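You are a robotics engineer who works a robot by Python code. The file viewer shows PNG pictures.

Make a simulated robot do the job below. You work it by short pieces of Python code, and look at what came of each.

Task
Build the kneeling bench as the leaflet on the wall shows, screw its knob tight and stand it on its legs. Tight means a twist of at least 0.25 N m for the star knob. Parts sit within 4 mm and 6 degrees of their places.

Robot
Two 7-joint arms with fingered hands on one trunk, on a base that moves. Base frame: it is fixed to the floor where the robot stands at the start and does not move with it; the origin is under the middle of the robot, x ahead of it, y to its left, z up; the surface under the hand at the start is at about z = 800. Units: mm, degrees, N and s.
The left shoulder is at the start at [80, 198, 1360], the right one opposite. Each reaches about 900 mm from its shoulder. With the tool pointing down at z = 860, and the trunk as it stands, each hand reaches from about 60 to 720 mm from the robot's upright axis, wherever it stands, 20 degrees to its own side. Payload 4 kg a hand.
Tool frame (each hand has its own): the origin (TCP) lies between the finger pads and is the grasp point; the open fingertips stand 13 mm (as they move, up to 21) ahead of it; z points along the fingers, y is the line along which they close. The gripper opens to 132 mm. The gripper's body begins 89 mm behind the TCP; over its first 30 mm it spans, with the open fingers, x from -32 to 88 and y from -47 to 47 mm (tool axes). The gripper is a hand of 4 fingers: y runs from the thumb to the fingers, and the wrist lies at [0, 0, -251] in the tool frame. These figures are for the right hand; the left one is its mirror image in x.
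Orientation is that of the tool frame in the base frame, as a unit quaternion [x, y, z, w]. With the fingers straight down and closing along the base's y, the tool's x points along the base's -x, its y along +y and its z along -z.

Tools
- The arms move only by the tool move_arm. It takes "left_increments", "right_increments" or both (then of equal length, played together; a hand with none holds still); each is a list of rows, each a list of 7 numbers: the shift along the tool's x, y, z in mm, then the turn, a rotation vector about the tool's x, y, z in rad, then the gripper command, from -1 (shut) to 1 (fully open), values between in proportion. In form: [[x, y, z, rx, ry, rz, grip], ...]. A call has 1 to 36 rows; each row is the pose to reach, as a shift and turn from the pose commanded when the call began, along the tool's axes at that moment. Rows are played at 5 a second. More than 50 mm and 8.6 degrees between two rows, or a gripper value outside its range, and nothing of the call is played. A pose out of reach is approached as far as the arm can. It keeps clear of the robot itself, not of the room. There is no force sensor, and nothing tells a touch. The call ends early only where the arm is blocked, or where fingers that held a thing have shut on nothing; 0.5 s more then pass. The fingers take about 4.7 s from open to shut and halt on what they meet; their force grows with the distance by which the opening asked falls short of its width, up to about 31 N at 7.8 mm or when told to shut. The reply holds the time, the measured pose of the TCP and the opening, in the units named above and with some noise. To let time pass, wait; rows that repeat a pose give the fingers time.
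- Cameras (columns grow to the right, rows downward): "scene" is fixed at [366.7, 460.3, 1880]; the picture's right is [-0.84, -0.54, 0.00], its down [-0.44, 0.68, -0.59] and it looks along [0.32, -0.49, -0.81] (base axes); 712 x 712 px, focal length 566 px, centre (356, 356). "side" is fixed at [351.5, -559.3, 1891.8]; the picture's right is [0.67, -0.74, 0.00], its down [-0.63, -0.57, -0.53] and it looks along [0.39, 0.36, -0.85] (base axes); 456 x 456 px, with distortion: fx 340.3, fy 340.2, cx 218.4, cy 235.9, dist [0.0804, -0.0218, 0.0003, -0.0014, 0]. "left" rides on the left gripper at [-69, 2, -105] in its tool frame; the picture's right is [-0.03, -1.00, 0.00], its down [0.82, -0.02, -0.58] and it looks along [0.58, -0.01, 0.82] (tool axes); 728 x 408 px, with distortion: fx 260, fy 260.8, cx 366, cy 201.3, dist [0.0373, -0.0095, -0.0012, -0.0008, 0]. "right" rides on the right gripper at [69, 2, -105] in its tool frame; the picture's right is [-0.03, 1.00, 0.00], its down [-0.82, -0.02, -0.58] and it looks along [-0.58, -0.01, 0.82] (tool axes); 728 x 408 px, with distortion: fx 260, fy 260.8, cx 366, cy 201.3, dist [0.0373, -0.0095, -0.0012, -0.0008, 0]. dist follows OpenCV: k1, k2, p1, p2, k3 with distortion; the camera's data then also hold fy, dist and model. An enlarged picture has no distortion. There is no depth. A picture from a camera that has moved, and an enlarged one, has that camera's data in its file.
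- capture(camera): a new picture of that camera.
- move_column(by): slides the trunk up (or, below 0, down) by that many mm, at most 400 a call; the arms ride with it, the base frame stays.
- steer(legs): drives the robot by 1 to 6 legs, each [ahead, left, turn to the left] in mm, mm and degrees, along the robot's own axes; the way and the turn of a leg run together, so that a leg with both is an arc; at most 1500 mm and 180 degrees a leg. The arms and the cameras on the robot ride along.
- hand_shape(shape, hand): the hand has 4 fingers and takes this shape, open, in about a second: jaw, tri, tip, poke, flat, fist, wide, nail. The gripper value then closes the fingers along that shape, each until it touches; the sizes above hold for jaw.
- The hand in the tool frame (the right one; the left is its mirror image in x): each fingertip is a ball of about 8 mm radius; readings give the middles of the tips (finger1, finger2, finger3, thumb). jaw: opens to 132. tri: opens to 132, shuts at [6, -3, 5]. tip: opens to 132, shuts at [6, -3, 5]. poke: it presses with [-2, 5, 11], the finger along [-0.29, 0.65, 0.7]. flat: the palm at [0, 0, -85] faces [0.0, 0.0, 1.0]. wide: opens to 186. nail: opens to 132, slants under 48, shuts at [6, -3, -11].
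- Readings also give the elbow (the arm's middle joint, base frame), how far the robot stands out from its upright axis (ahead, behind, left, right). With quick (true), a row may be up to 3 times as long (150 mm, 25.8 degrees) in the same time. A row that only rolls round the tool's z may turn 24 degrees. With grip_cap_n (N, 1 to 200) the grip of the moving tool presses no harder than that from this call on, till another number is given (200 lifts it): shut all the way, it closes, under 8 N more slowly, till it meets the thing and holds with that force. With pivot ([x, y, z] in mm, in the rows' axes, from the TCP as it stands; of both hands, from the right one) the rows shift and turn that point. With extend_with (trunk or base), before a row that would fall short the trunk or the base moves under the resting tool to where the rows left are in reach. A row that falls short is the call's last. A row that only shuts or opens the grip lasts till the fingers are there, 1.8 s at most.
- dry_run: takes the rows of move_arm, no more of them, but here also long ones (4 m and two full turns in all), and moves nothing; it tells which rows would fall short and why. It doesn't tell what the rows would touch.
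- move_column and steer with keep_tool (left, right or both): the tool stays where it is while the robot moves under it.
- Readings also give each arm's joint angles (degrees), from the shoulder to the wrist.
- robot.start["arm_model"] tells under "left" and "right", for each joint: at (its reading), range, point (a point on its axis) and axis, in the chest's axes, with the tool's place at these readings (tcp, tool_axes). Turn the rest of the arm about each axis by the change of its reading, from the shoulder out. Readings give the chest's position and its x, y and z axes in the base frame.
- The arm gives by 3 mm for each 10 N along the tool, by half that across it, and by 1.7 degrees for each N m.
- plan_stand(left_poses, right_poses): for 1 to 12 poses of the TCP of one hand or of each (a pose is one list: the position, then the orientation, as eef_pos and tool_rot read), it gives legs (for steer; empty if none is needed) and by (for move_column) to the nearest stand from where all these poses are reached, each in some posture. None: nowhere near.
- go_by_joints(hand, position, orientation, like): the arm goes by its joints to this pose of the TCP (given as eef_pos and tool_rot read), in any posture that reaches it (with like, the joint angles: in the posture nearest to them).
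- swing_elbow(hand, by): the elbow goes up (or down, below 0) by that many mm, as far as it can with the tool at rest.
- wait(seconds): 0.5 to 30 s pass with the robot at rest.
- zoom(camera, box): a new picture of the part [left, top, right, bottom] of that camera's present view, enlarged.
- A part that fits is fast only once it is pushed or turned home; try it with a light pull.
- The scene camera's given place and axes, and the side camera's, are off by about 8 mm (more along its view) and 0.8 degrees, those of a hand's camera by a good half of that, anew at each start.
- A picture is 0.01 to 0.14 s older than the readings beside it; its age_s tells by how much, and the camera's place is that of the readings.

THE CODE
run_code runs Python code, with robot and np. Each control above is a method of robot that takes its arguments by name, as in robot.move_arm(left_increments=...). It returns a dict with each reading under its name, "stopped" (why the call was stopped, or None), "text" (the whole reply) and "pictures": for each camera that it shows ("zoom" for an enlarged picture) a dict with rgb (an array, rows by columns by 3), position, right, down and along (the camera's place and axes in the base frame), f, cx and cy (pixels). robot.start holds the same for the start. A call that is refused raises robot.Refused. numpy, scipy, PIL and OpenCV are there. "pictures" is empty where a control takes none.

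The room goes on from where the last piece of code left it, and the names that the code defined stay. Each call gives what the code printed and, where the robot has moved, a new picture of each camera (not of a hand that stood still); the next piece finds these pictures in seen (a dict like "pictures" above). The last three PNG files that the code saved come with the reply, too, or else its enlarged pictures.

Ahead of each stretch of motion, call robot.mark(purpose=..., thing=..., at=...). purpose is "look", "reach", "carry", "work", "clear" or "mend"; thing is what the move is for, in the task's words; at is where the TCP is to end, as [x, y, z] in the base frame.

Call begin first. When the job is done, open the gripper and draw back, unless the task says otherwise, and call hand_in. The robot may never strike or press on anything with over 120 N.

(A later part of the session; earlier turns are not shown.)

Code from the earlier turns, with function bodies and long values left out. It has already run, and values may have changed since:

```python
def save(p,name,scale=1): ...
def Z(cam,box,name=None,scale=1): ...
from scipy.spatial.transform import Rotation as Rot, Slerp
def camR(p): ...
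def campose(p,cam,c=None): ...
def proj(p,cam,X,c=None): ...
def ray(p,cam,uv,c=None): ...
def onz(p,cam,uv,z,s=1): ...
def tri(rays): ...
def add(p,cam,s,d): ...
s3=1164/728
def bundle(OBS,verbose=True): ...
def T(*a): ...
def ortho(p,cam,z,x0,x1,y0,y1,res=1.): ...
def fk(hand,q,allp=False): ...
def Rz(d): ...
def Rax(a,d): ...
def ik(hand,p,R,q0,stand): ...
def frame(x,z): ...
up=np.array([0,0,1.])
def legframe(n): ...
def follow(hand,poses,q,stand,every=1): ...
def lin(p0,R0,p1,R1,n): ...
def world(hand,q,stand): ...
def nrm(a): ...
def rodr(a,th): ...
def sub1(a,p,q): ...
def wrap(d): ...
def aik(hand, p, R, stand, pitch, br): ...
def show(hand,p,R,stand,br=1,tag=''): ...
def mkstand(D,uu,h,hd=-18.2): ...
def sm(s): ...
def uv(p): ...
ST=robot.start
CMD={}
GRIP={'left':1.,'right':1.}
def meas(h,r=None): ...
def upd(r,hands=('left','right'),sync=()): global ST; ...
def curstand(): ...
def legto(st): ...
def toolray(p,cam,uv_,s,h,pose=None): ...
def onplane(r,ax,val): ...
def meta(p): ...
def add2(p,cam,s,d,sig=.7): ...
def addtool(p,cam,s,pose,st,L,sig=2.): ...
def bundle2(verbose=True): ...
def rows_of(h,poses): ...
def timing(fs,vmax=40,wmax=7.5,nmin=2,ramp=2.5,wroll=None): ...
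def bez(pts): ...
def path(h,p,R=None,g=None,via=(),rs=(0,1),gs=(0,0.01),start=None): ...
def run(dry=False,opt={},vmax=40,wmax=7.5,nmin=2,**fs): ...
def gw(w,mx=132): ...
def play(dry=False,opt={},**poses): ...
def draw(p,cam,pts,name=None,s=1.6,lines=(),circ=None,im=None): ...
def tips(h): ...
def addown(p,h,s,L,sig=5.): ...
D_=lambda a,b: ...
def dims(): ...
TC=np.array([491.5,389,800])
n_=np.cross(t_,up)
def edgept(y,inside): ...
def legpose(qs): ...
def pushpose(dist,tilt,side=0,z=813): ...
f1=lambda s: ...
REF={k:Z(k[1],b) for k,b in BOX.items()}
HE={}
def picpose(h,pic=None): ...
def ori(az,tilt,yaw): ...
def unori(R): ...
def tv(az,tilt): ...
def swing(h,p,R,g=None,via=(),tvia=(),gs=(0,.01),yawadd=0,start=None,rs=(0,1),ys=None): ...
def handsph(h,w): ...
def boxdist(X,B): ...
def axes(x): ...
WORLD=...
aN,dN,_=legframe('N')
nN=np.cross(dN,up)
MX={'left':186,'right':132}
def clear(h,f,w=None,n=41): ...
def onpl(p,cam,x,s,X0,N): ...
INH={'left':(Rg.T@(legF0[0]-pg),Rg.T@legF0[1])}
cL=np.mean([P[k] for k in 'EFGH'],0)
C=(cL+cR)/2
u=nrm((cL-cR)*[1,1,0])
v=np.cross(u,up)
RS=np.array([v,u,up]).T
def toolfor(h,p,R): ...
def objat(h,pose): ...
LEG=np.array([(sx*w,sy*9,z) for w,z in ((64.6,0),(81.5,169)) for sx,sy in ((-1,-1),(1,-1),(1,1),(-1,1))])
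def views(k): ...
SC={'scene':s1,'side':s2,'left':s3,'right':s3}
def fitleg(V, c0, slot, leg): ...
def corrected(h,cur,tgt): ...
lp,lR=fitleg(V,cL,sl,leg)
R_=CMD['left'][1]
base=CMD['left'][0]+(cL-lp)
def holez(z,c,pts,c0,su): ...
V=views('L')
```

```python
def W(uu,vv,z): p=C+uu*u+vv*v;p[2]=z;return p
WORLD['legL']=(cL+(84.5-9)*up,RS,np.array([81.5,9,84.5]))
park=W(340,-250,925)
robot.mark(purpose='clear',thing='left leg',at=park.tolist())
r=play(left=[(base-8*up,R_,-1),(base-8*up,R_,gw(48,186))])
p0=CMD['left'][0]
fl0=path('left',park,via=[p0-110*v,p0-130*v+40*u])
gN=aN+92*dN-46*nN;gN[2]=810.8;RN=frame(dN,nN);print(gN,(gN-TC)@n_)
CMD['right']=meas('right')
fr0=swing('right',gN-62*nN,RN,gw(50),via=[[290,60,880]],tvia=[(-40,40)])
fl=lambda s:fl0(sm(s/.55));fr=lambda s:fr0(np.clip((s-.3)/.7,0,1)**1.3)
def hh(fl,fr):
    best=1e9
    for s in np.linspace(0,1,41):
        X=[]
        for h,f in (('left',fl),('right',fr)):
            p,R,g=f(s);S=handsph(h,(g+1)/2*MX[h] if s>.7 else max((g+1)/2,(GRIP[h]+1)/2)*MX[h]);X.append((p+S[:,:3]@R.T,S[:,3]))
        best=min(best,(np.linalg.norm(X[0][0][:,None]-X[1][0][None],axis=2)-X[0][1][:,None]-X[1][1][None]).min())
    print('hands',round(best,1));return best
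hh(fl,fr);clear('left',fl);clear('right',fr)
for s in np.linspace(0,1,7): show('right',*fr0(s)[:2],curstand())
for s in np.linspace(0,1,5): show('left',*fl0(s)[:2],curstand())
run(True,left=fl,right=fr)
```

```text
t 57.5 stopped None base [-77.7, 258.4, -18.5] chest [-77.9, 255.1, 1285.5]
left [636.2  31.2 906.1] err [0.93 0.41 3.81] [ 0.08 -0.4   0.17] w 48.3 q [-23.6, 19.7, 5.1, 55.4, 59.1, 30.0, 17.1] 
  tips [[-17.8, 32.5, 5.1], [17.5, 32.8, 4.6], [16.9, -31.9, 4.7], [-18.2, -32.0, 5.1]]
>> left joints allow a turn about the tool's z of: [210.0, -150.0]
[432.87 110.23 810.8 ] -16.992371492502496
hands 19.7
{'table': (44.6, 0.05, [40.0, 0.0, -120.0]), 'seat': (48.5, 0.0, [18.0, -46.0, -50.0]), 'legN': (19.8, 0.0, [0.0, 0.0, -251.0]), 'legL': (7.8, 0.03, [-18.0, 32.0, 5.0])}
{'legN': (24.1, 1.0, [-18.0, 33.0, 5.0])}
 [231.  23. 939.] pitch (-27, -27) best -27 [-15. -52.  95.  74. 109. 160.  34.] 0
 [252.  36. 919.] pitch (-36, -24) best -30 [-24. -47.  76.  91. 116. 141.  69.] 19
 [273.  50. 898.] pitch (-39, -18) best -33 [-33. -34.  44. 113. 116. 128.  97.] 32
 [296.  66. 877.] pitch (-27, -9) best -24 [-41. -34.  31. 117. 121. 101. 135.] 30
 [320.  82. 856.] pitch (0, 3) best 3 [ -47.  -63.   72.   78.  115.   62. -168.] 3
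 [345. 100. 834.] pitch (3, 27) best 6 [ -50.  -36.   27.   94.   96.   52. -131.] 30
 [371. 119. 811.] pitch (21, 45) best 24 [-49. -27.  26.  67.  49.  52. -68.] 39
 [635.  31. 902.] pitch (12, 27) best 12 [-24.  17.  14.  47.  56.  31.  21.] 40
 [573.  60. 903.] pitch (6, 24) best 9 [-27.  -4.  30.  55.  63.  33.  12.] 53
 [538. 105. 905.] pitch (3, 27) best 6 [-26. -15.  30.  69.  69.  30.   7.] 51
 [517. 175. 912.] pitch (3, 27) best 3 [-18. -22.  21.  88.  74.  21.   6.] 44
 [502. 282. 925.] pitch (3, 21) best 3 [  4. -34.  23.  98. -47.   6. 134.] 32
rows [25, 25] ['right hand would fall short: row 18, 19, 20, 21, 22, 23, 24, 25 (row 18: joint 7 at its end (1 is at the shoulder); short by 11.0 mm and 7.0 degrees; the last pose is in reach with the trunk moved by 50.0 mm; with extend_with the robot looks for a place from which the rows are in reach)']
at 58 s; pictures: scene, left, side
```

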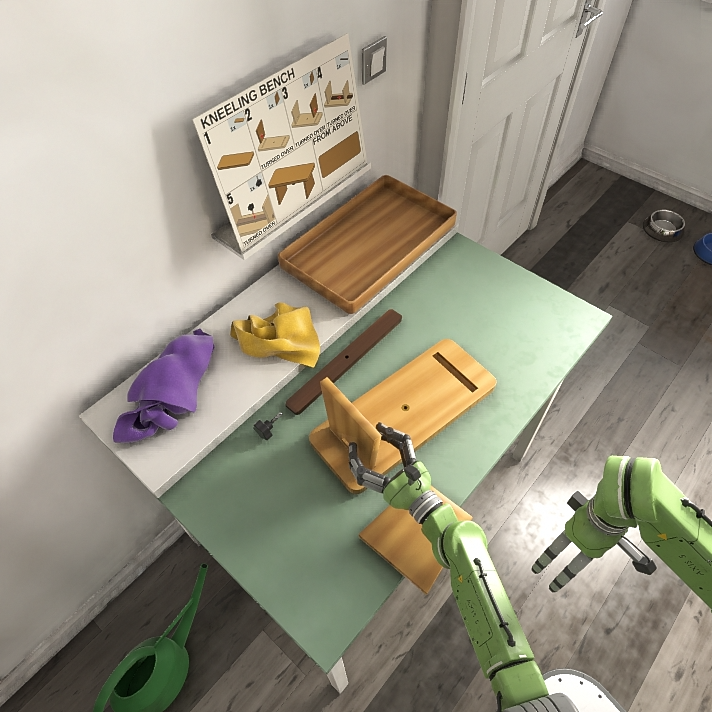

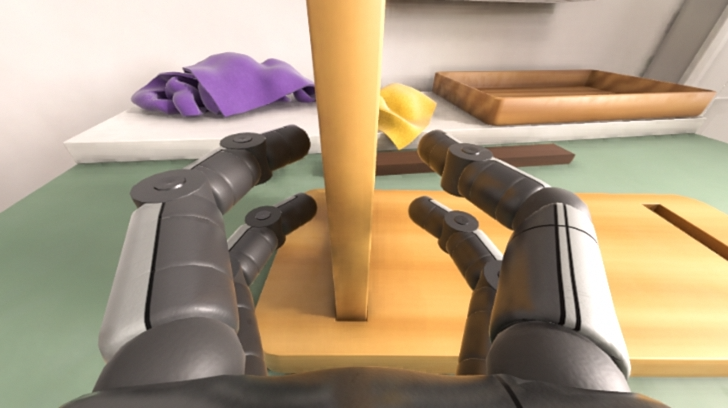

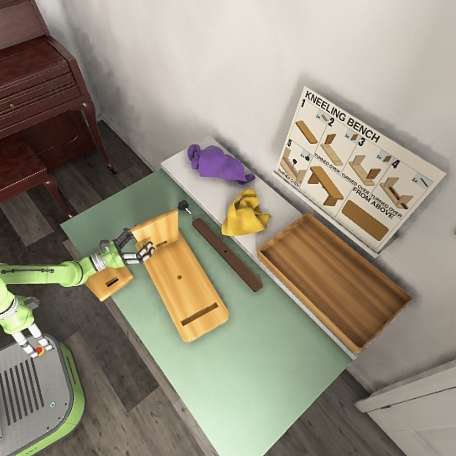

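```python
pr,Rr=CMD['right'];G50=gw(50)
mid=W(235,-190,925)
fl1=path('left',mid,via=[p0-100*v]);fr1=lambda s:(pr,Rr@Rz(-195*s),G50)
park=W(460,-330,915)
fl2=swing('left',park,frame(-u,-up),start=(mid,R_),via=[W(330,-230,940)],tvia=[(25,60),(45,20)])
GRIP['right']=G50
fr2=swing('right',gN-62*nN,RN,start=fr1(1)[:2],via=[[290,60,880]],tvia=[(-40,40)])
GRIP['right']=1.
k=np.arange(10)+.5;w=np.cumsum(np.minimum(1,np.minimum(k,11-k)/2));w/=w[-1];print(np.diff(np.r_[0,w])*195)
S=timing([fl2,fr2],40,8,ramp=2)
PL=[fl1(s) for s in w]+[fl2(s) for s in S];PR=[fr1(s) for s in w]+[fr2(s) for s in S]
hh(fl1,fr1);hh(fl2,fr2);clear('left',fl1);clear('left',fl2);clear('right',fr2)
for s in np.linspace(0,1,7): show('right',*fr2(s)[:2],curstand())
for s in np.linspace(0,1,7): show('left',*fl2(s)[:2],curstand())
play(True,left=PL,right=PR)
```

```text
[ 5.57 16.71 22.29 22.29 22.29 22.29 22.29 22.29 22.29 16.71]
hands 51.6
hands 38.7
{'table': (44.6, 0.0, [40.0, 0.0, -120.0]), 'seat': (48.5, 0.0, [18.0, -46.0, -50.0]), 'legN': (19.8, 0.0, [0.0, 0.0, -251.0]), 'legL': (7.8, 0.0, [-18.0, 32.0, 5.0])}
{'legN': (48.8, 0.0, [40.0, 0.0, -120.0])}
{'legN': (24.1, 1.0, [-18.0, 33.0, 5.0])}
 [231.  23. 939.] pitch (-27, -27) best -27 [ -15.  -52.   95.   74.  109.  160. -161.] 0
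 [252.  36. 919.] pitch (-36, -24) best -30 [ -24.  -47.   76.   91.  116.  141. -154.] 18
 [273.  50. 898.] pitch (-39, -18) best -30 [ -33.  -40.   53.  107.  119.  123. -150.] 22
 [296.  66. 877.] pitch (-27, -9) best -24 [ -41.  -34.   31.  117.  121.  101. -142.] 30
 [320.  82. 856.] pitch (-12, 3) best -12 [ -47.  -30.   15.  117.  117.   75. -130.] 30
 [345. 100. 834.] pitch (3, 27) best 6 [ -50.  -36.   27.   94.   96.   52. -104.] 30
 [371. 119. 811.] pitch (21, 45) best 24 [-49. -27.  26.  67.  49.  52. -68.] 39
 [526. 164. 925.] pitch (0, 24) best 0 [-19. -19.  19.  90.  83.  21.  -4.] 45
 [522. 200. 929.] pitch (-18, 6) best -15 [-22. -23.  32.  96. 120.  57. -56.] 43
 [516. 238. 931.] pitch (-30, -9) best -27 [-20. -16.  34.  99. 118.  91. -72.] 46
 [506. 280. 930.] pitch (-39, -15) best -33 [-13. -13.  41.  94. 113. 117. -80.] 47
 [495. 324. 927.] pitch (-42, -21) best -30 [ -4. -20.  65.  75. 115. 129. -80.] 30
 [480. 371. 922.] pitch (-36, -21) best -27 [  7. -20.  76.  62. 117. 140. -80.] 19
 [463. 421. 915.] pitch (-27, -18) best -24 [ 19. -19.  79.  54. 117. 151. -82.] 13
rows [29, 29] ['right hand would fall short: row 10, 11, 12, 13, 14, 15, 16, 17, 18, 19, 20, 21, 22, 23, 24, 25, 26, 27, 28, 29 (row 10: joint 3, 6, 7 at its end (1 is at the shoulder); short by 1.0 mm and 23.0 degrees; the last pose is in reach with the trunk moved by 50.0 mm; with extend_with the robot looks for a place from which the rows are in reach)']
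at 58 s; pictures: scene, side
```

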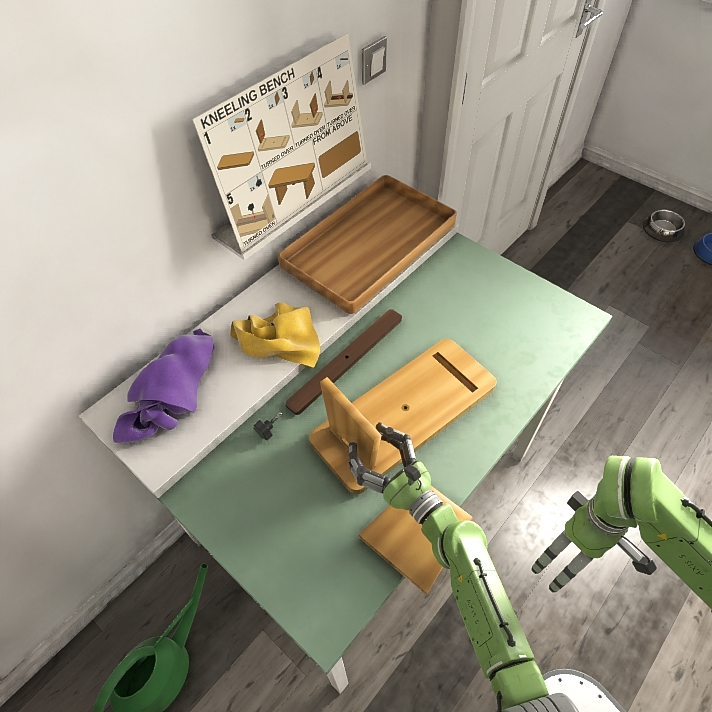

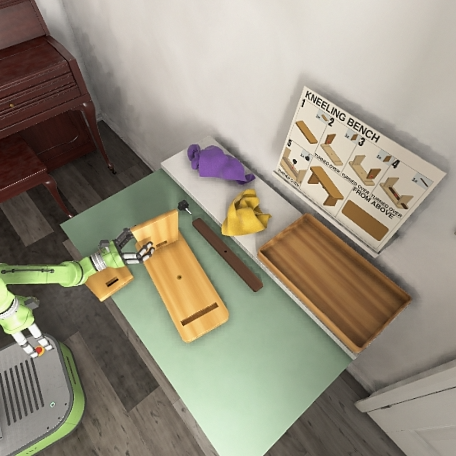

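```python
def rows_of(h,poses):
    p0,R0=CMD[h];out=[];prev=np.zeros(3)
    for p,R,g in poses:
        rv=Rot.from_matrix(R0.T@R).as_rotvec();n=np.linalg.norm(rv)
        if n>1e-6: rv=min((rv*(1+2*np.pi*k/n) for k in (-2,-1,0,1)),key=lambda x:np.linalg.norm(x-prev))
        prev=rv;out.append([float(x) for x in np.r_[R0.T@(p-p0),rv,np.clip(g,-1,1)]])
    return out
if play(True,left=PL,right=PR):
    robot.mark(purpose='reach',thing='right leg',at=gN.tolist())
    r=play(left=PL,right=PR)
    za=Z('right',[200,40,530,400],'a.png',1.6);print(picpose('right')[0],picpose('left')[0])
```

```text
rows [29, 29] ['every row is in reach']
t 64.5 stopped None base [-77.7, 258.5, -18.5] chest [-77.8, 257.0, 1284.2]
left [460.7 420.4 915.2] err [-2.58 -0.92  0.2 ] [-0.4  -0.43  0.23] w 47.8 q [19.3, -20.8, 81.4, 53.4, 118.7, 149.8, -80.0] 
  tips [[-17.8, 32.5, 5.1], [17.8, 32.5, 4.6], [16.9, -31.9, 4.7], [-18.2, -32.0, 5.1]]
right [369.3 118.8 811.2] err [-2.18 -0.06  0.4 ] [ 0.23 -0.02 -0.26] w 51.1 q [-49.4, -21.4, 11.7, 78.3, 52.3, 50.7, -71.2] 
  tips [[17.6, 33.0, 4.8], [-18.5, 32.7, 4.6], [-17.7, -33.4, 4.6], [18.1, -32.9, 5.4]]
>> left joints allow a turn about the tool's z of: [100.0, -260.0]
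>> right joints allow a turn about the tool's z of: [240.0, -100.0]
[369.98 121.   811.7 ] [460.8  421.72 915.46]
at 64 s; pictures: scene, right, left, side, a.png
```

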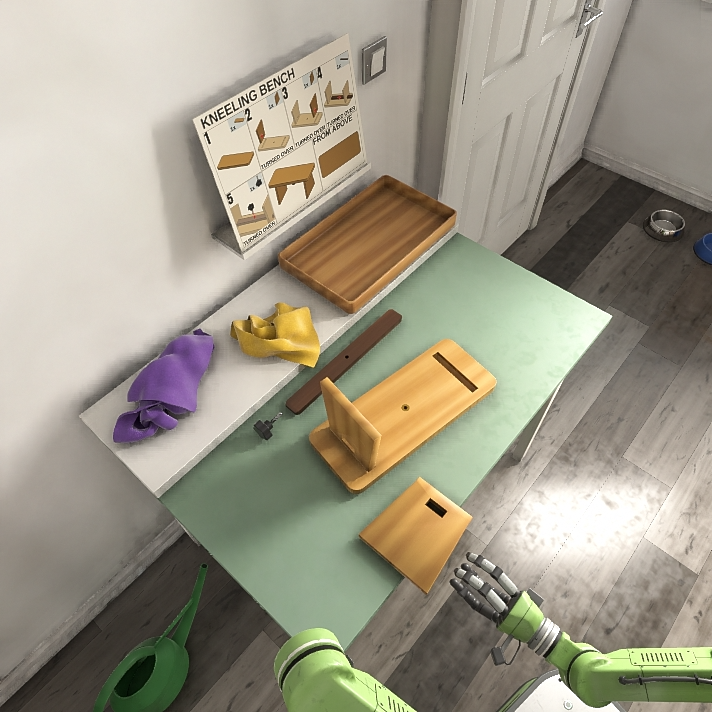

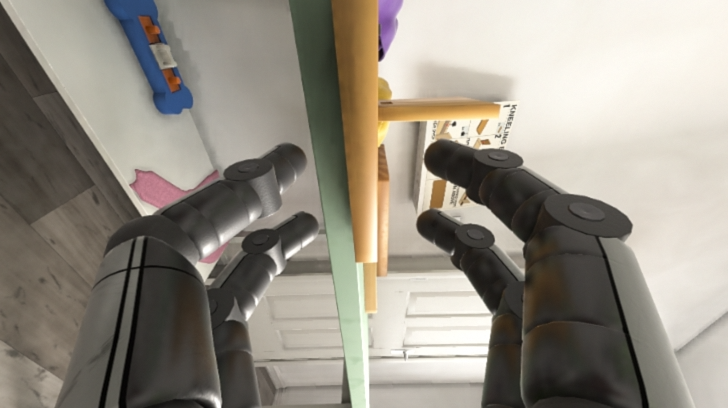

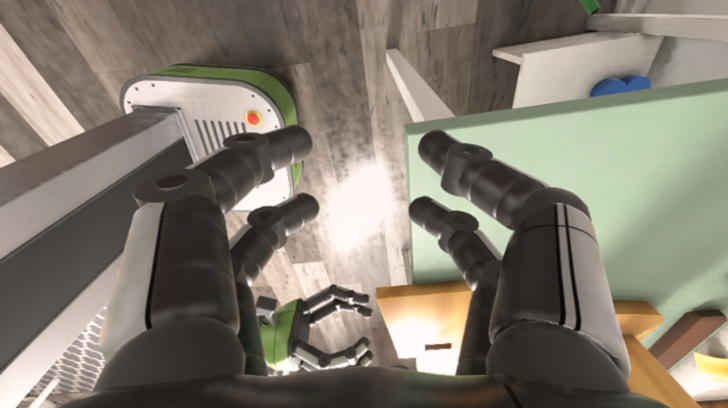

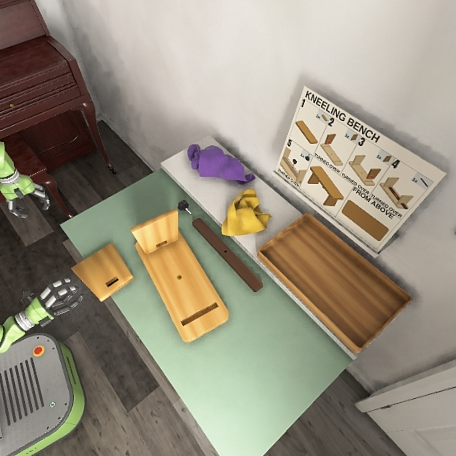

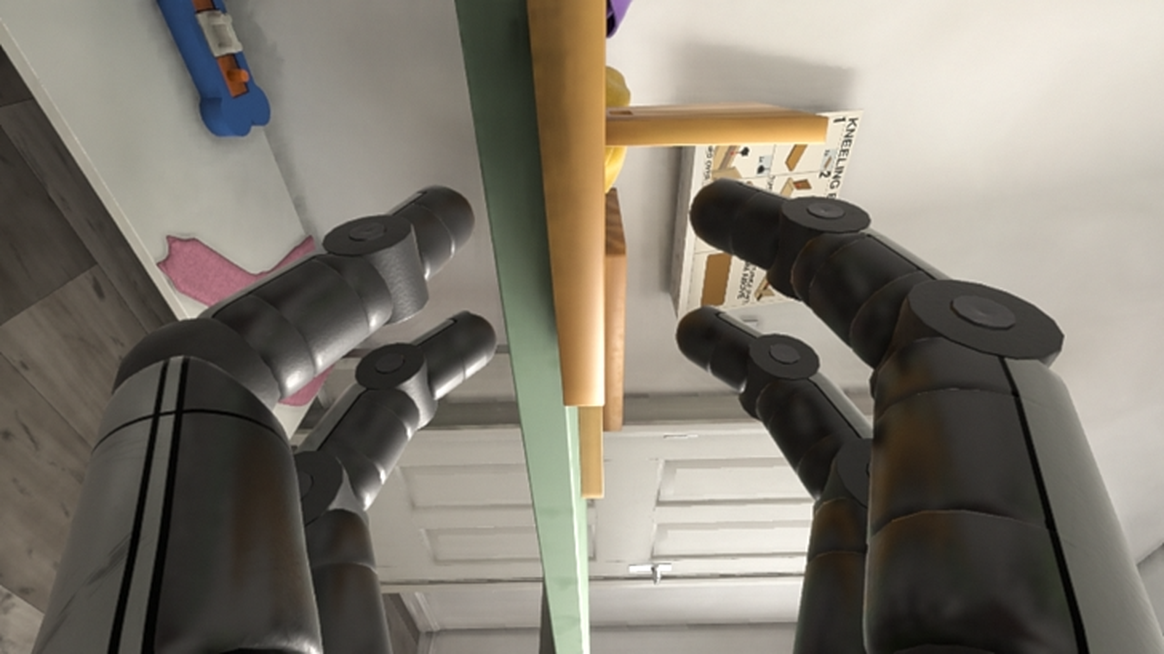

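```python
tp=ST['right_fingertips']
addown(za,'right',s3,[(tp[0],(722,211)),(tp[1],(705,336)),(tp[2],(468,339)),(tp[3],(443,217))],2.)
add2(za,'right',s3,dict(N_nm=(603,405)))
P=bundle2()
Ns=np.cross(nrm(P['N_wm']-P['N_nm']),up)
qs=[onpl(za,'right',x,s3,P['N_nm'],Ns) for x in ((603,405),(563,405),(607,0),(528,0))];print(np.array(qs))
zmid=np.mean([q[2] for q in qs]);print(zmid);assert 808<zmid<813
aN,dN,_=legframe('N');nN=np.cross(dN,up);gN=aN+92*dN-45*nN;gN[2]=zmid;RN=frame(dN,nN)
f=path('right',gN,RN);clear('right',f)
r=play(right=[f(s) for s in timing([f],22)]+[(gN,RN,-1)])
pg,Rg=picpose('right');pg=(pg+meas('right')[0])/2
o=aN.copy();o[2]=zmid;INH['right']=(Rg.T@(o-pg),Rg.T@np.array([nN,np.cross(dN,nN),dN]).T);print(INH['right'])
del WORLD['legN']
```

```text
rms 0.562097254812693 worst [('n_nm', 'side', array([-2.4,  0. ])), (array([ 572.14,   13.17, 1020.71]), 'scene', array([2.1, 0. ])), (array([695.38, 233.56, 894.86]), 'left', array([ 2. , -1.2]))]
scene [  5.25 -11.41 -11.9 ] [-0.21 -1.04  0.43] sd [2.48 2.59 1.15]
side [  0.53  -1.9  -11.01] [-0.03 -0.03  0.13] sd [2.5  2.58 1.78]
left [ 1.53  3.43 -0.09] [-0.01  0.02 -0.43] sd [0.51 0.44 0.4 ]
right [-1.39 -1.36  7.71] [0.44 0.3  0.13] sd [0.48 0.49 0.71]
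stand 0 [-0.1   0.48 -0.04]
stand 1 [-0.01 -0.22  0.03]
sd nut [0.9  1.01 0.71]
[[402.5   20.05 817.72]
 [402.52  20.7  800.21]
 [408.32 173.72 818.4 ]
 [408.33 174.21 800.39]]
809.1777815406898
{'table': (2.5, 1.0, [-18.0, -33.0, 5.0]), 'legN': (14.2, 0.98, [-18.0, 33.0, 5.0])}
t 68.5 stopped None base [-77.7, 258.5, -18.5] chest [-77.7, 257.7, 1284.5]
right [433.  108.5 810. ] err [-1.55 -0.39  0.82] [ 0.18  0.16 -0.24] w 16.3 q [-40.6, -12.1, 10.6, 70.9, 48.0, 41.7, -63.8] 
  tips [[18.1, 13.9, 4.2], [-17.3, 13.8, 3.8], [-17.7, -13.3, 3.3], [17.9, -12.6, 3.9]]
>> right joints allow a turn about the tool's z of: [230.0, -110.0]
(array([-92.21,  -0.92,  46.94]), array([[ 0., -0.,  1.],
       [ 0., -1., -0.],
       [ 1.,  0., -0.]]))
at 68 s; pictures: scene, right, side
```

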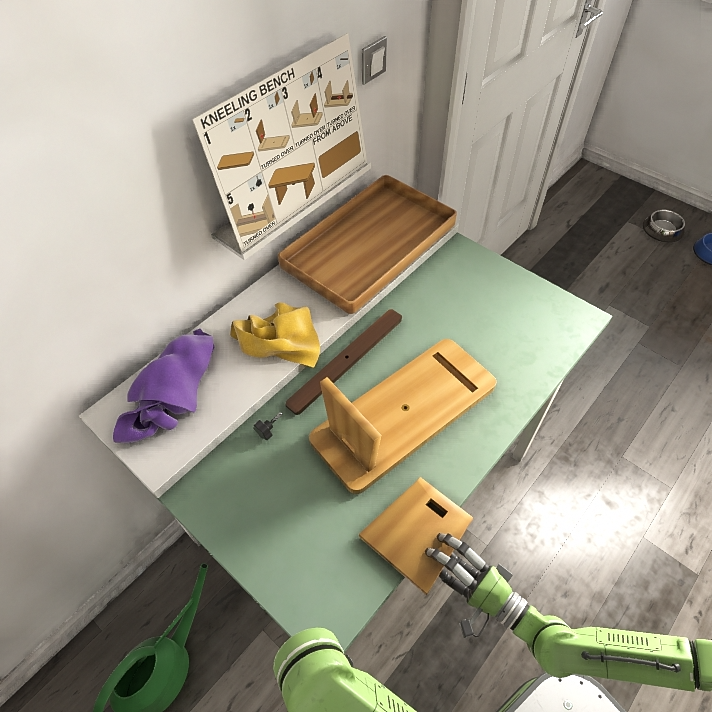

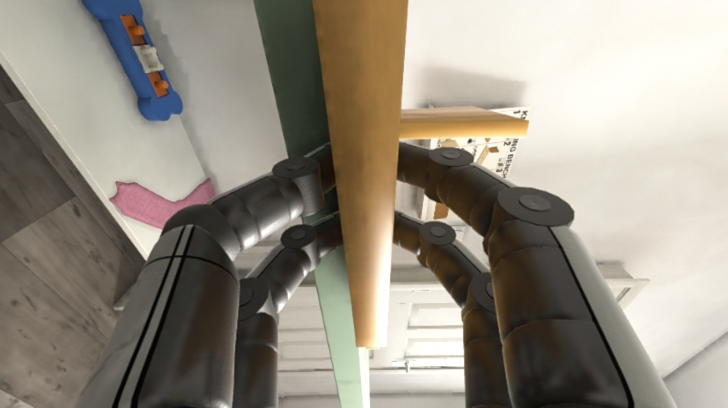

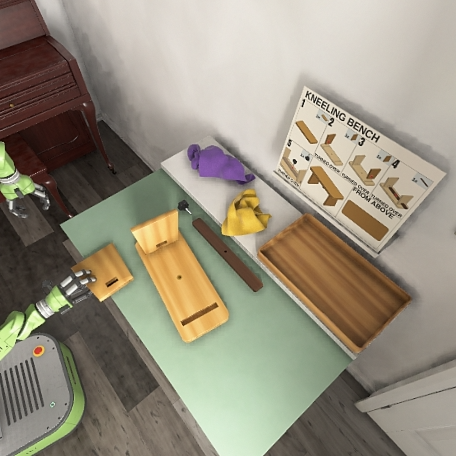

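```python
cL=np.mean([P[k] for k in 'EFGH'],0);cR=np.mean([P[k] for k in 'ABCD'],0);C=(cL+cR)/2
u=nrm((cL-cR)*[1,1,0]);v=np.cross(u,up);RS=np.array([v,u,up]).T
def clearobj(h,f,pts,n=41,s0=0):
    out={}
    for s in np.linspace(s0,1,n):
        o=objat(h,f(s));X=o[0]+pts@o[1].T
        for k,B in WORLD.items():
            d=boxdist(X,B).min()
            if k not in out or d<out[k][0]: out[k]=(round(float(d),1),round(float(s),2))
    print('load',out);return out
LEGP=np.array([a+(b-a)*t for a in LEG for b in LEG for t in np.linspace(0,1,9)])
ph,Rh=toolfor('right',cR+5*up,RS);p0=CMD['right'][0]
f0=path('right',ph,Rh,via=[p0+[0,0,110],ph-90*v+20*u+15*up,ph+[0,0,30]],rs=(.08,.9))
def f(s):
    p,R,g=f0(s);return p,Rax(u,-7*np.sin(np.pi*np.clip((s-.2)/.8,0,1))**2)@R,g
for s in np.linspace(0,1,11):
    o=objat('right',f(s));X=o[0]+LEG@o[1].T;show('right',*f(s)[:2],curstand(),1,'low %.0f'%X[:,2].min())
clear('right',f);o=clearobj('right',f,LEGP,s0=.05)
if o['legL'][0]>25 and run(True,right=f):
    robot.mark(purpose='carry',thing='right leg',at=(ph-14*up).tolist())
    r=run(right=f)
    V=views('R');save(V['scene'],'a.png',1.4);save(V['side'],'b.png',2.2);V['right']=Z('right',[312,312,432,380],'c.png',1.6)
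```

```text
low 799 [435. 109. 809.] pitch (21, 42) best 24 [-40. -20.  29.  57.  43.  43. -59.] 46
low 834 [436.  92. 848.] pitch (15, 36) best 15 [-37. -21.  22.  73.  53.  35. -65.] 45
low 846 [442.  51. 877.] pitch (9, 36) best 9 [-29. -20.  16.  85.  57.  25. -56.] 42
low 852 [452.  -3. 900.] pitch (6, 33) best 6 [-18. -19.  15.  88.  46.  15. -29.] 41
low 853 [464. -63. 915.] pitch (6, 30) best 6 [ -7. -19.  22.  81.  -1.  13.  29.] 47
low 852 [ 480. -119.  926.] pitch (6, 30) best 6 [  1. -13.  21.  76. -30.  18.  67.] 47
low 849 [ 497. -168.  933.] pitch (6, 27) best 9 [  7. -12.  34.  59. -38.  24.  82.] 54
low 845 [ 513. -206.  936.] pitch (3, 24) best 9 [ 10.  -7.  36.  53. -44.  24. 100.] 51
low 841 [ 528. -232.  935.] pitch (3, 24) best 6 [ 11.  -0.  28.  56. -57.  19. 126.] 46
low 837 [ 539. -245.  930.] pitch (3, 21) best 9 [ 12.  -2.  42.  42. -56.  18. 137.] 35
low 828 [ 544. -249.  921.] pitch (3, 21) best 12 [ 12.  -2.  45.  34. -52.  20. 131.] 32
{'table': (2.0, 0.0, [-18.0, -8.0, 5.0])}
load {'table': (19.2, 0.05), 'shelf': (212.9, 1.0), 'seat': (5.2, 1.0), 'legL': (9.3, 0.31)}
at 68 s; pictures: none, as the robot has not moved
```

```python
f0=path('right',ph,Rh,via=[p0+[0,0,110]-10*v,W(-120,-240,935),ph+[0,0,30]],rs=(.08,.9))
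clear('right',f);o=clearobj('right',f,LEGP,s0=.05)
if o['legL'][0]>22 and run(True,right=f):
    robot.mark(purpose='carry',thing='right leg',at=(ph-14*up).tolist())
    r=run(right=f)
    V=views('R');save(V['scene'],'a.png',1.4);save(V['side'],'b.png',2.2);V['right']=Z('right',[312,312,432,380],'c.png',1.6)
```

```text
{'table': (2.0, 0.0, [-18.0, -8.0, 5.0])}
load {'table': (19.2, 0.05), 'shelf': (212.9, 1.0), 'seat': (5.2, 1.0), 'legL': (39.0, 0.34)}
rows [16] ['every row is in reach']
t 73.0 stopped None base [-77.7, 258.5, -18.5] chest [-75.9, 257.1, 1285.3]
right [ 540.8 -246.   921.5] err [-2.77  2.74  0.89] [ 0.02  0.17 -0.02] w 16.9 q [11.4, 3.3, 26.2, 55.3, -72.0, 15.2, 153.8] 
  tips [[18.1, 13.9, 4.2], [-17.3, 13.8, 3.8], [-17.7, -13.3, 3.3], [17.9, -12.6, 3.9]]
>> right joints allow a turn about the tool's z of: [60.0, -340.0]
at 73 s; pictures: scene, right, side, a.png, b.png, c.png
```

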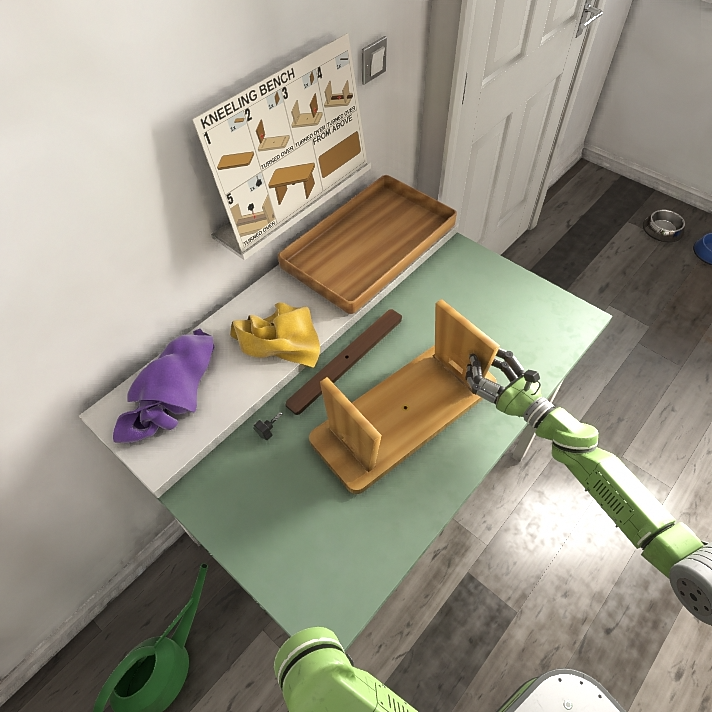

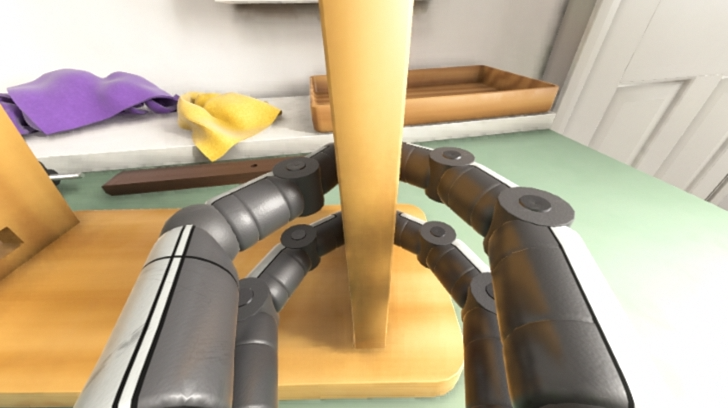

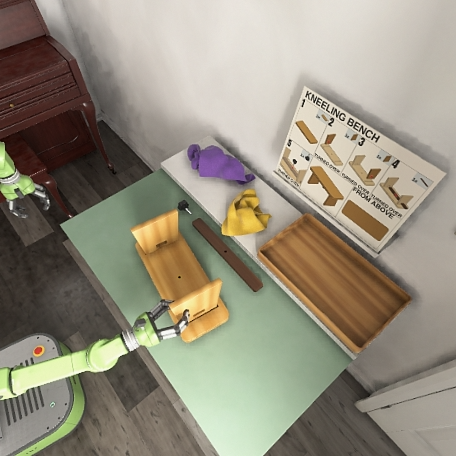

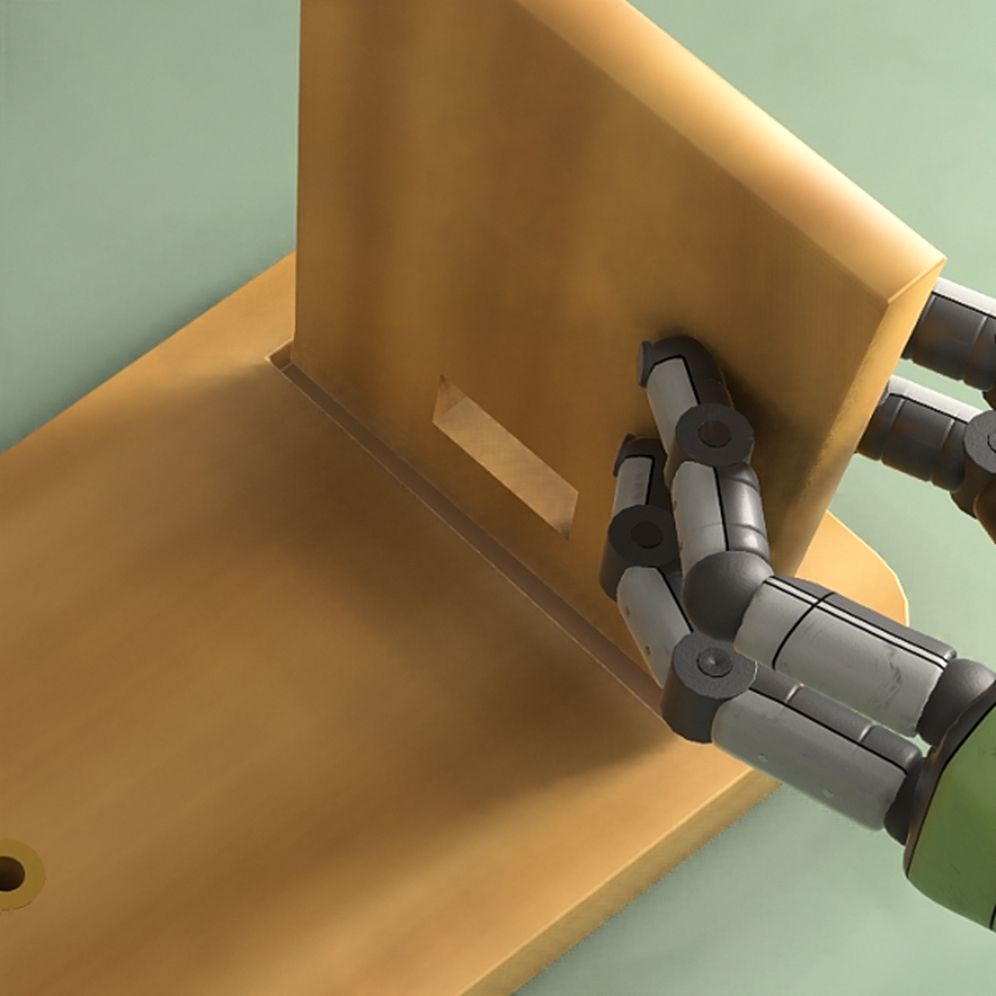

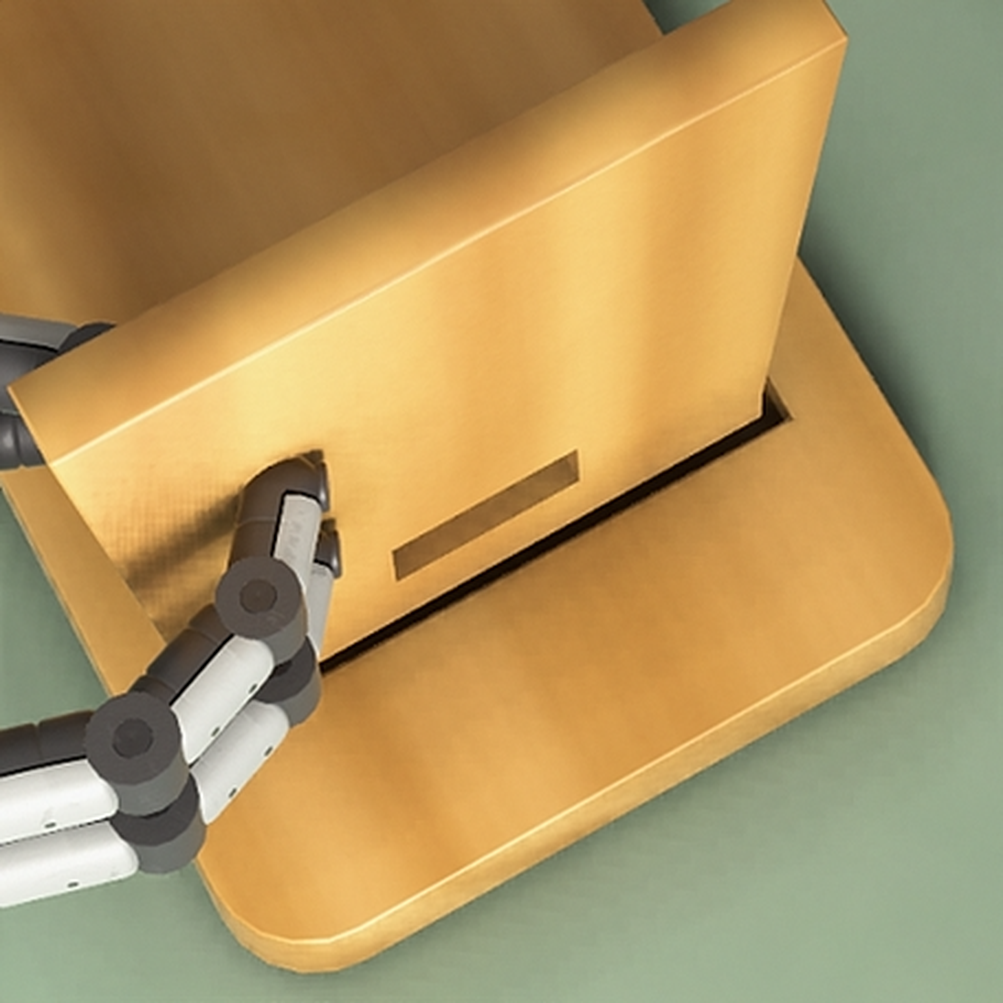

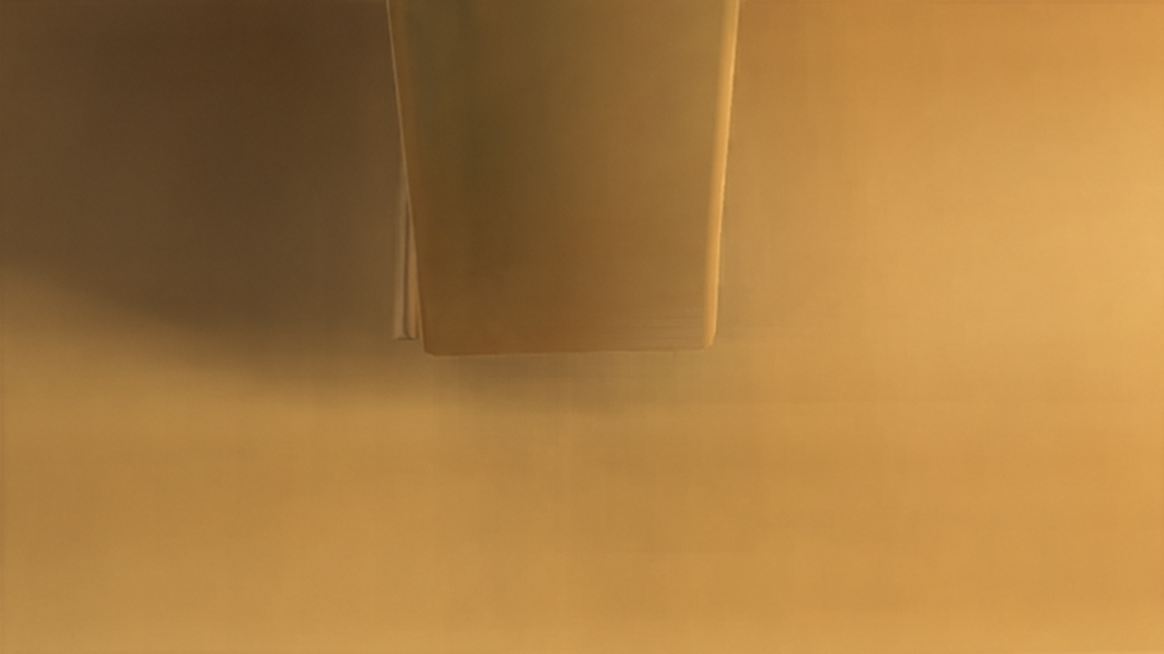

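```python
save(REF[('R','scene')],'a.png',1.4);save(REF[('R','side')],'b.png',2.2)
```

```text
at 73 s; pictures: a.png, b.png
```

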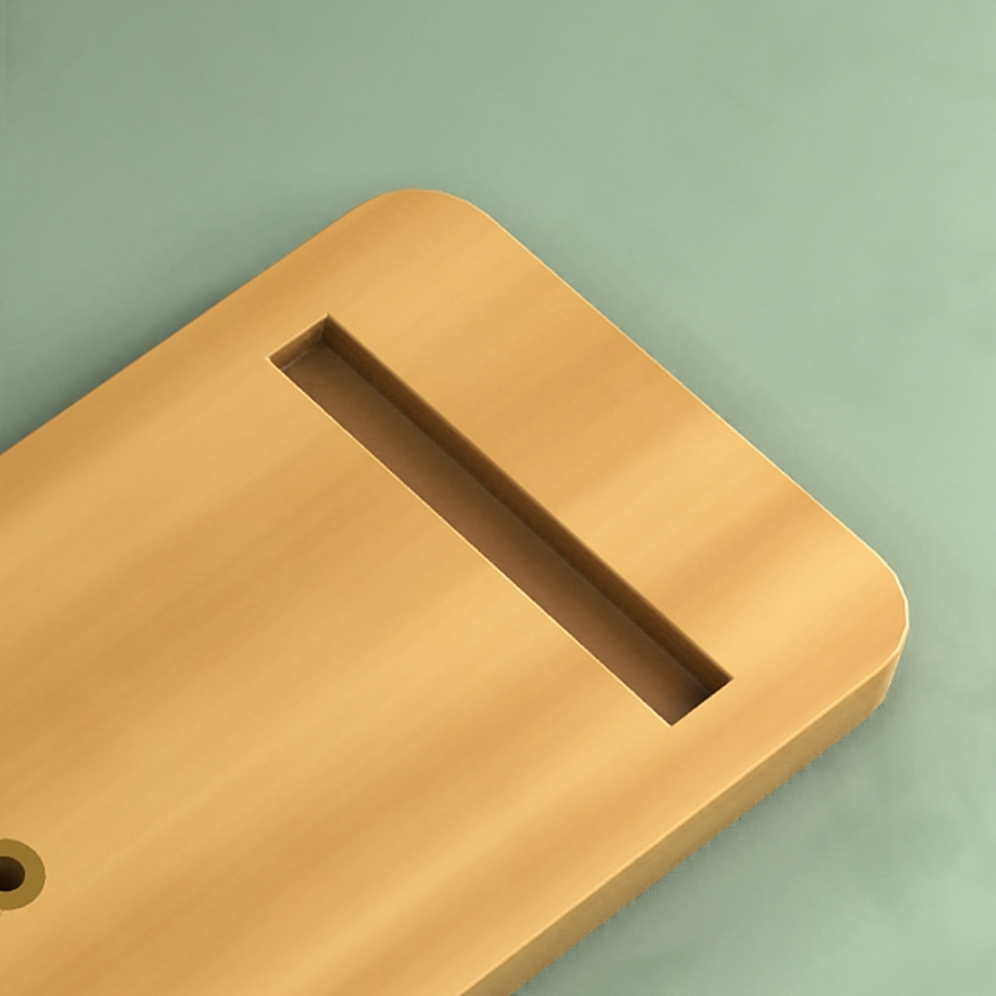

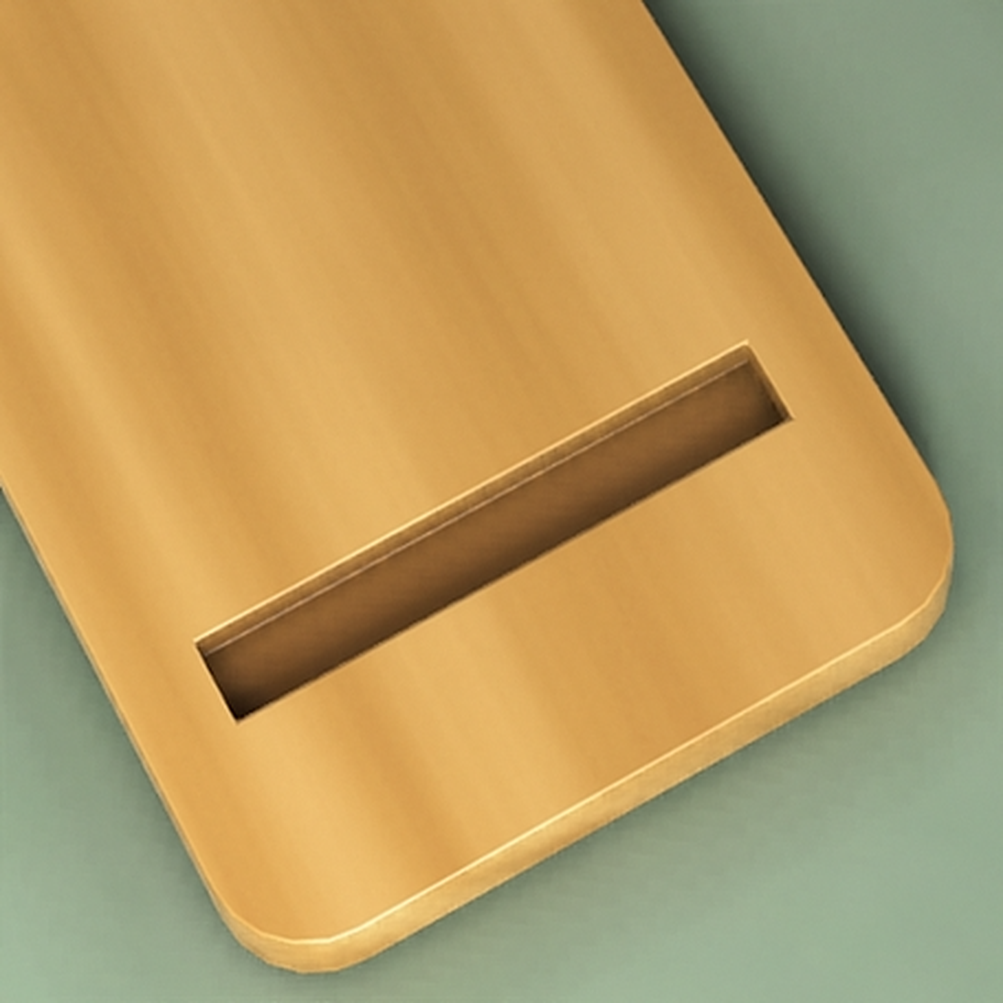

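```python
slotR={'scene':{(1,1):(264,358),(1,-1):(329,313),(-1,-1):(735,679),(-1,1):(671,727)},'side':{(1,1):(748,339),(1,-1):(794,420),(-1,-1):(236,724),(-1,1):(192,639)},'right':{(-1,1):(391,346)}}
leg={'right':{('b',-1,1):(424,355),('b',-1,-1):(714,348)},
'scene':{('b',1,1):(292,361),('h1',1,1):(441,375),('h1',-1,1):(578,494),('h0',-1,1):(570,540),('h0',1,1):(432,421),('t',-1,1):(888,303),('t',-1,-1):(947,260)},
'side':{('b',1,-1):(761,416),('h1',-1,-1):(392,551),('h1',1,-1):(578,449),('h0',1,-1):(580,481),('h0',-1,-1):(397,582),('t',-1,-1):(52,466),('t',-1,1):(7,387),('t',1,-1):(848,37)}}
lp,lR=fitleg(V,cR,slotR,leg)
assert np.linalg.norm(lp-cR)<12
p1,R1=corrected('right',(lp,lR),(cR+2*up,RS))
r=run(right=path('right',p1,R1),vmax=8,nmin=3)
V=views('R');save(V['scene'],'a.png',1.4);save(V['side'],'b.png',2.2);V['right']=Z('right',[312,312,432,380],'c.png',1.6)
```

```text
offset v,u,z [-5.6  -0.22  6.63] rot [0.14 0.79 0.72] dims [131.42  20.42 128.57  17.47  21.08] rms 0.6510232602655861 max 1.5831632046218829 cam off [ -1.19   1.06  -1.09  -1.28 -20.54  28.61]
t 74.1 stopped None base [-77.7, 258.5, -18.5] chest [-75.9, 257.0, 1285.3]
right [ 545.5 -248.1  916.9] err [-2.5   1.08  1.49] [0.02 0.11 0.11] w 16.9 q [11.0, 7.7, 18.2, 58.2, -64.2, 14.9, 146.1] 
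  tips [[18.1, 13.9, 4.2], [-17.3, 13.8, 3.8], [-17.7, -13.3, 3.3], [17.9, -12.6, 3.9]]
>> right joints allow a turn about the tool's z of: [70.0, -320.0]
at 74 s; pictures: scene, right, side, a.png, b.png, c.png
```

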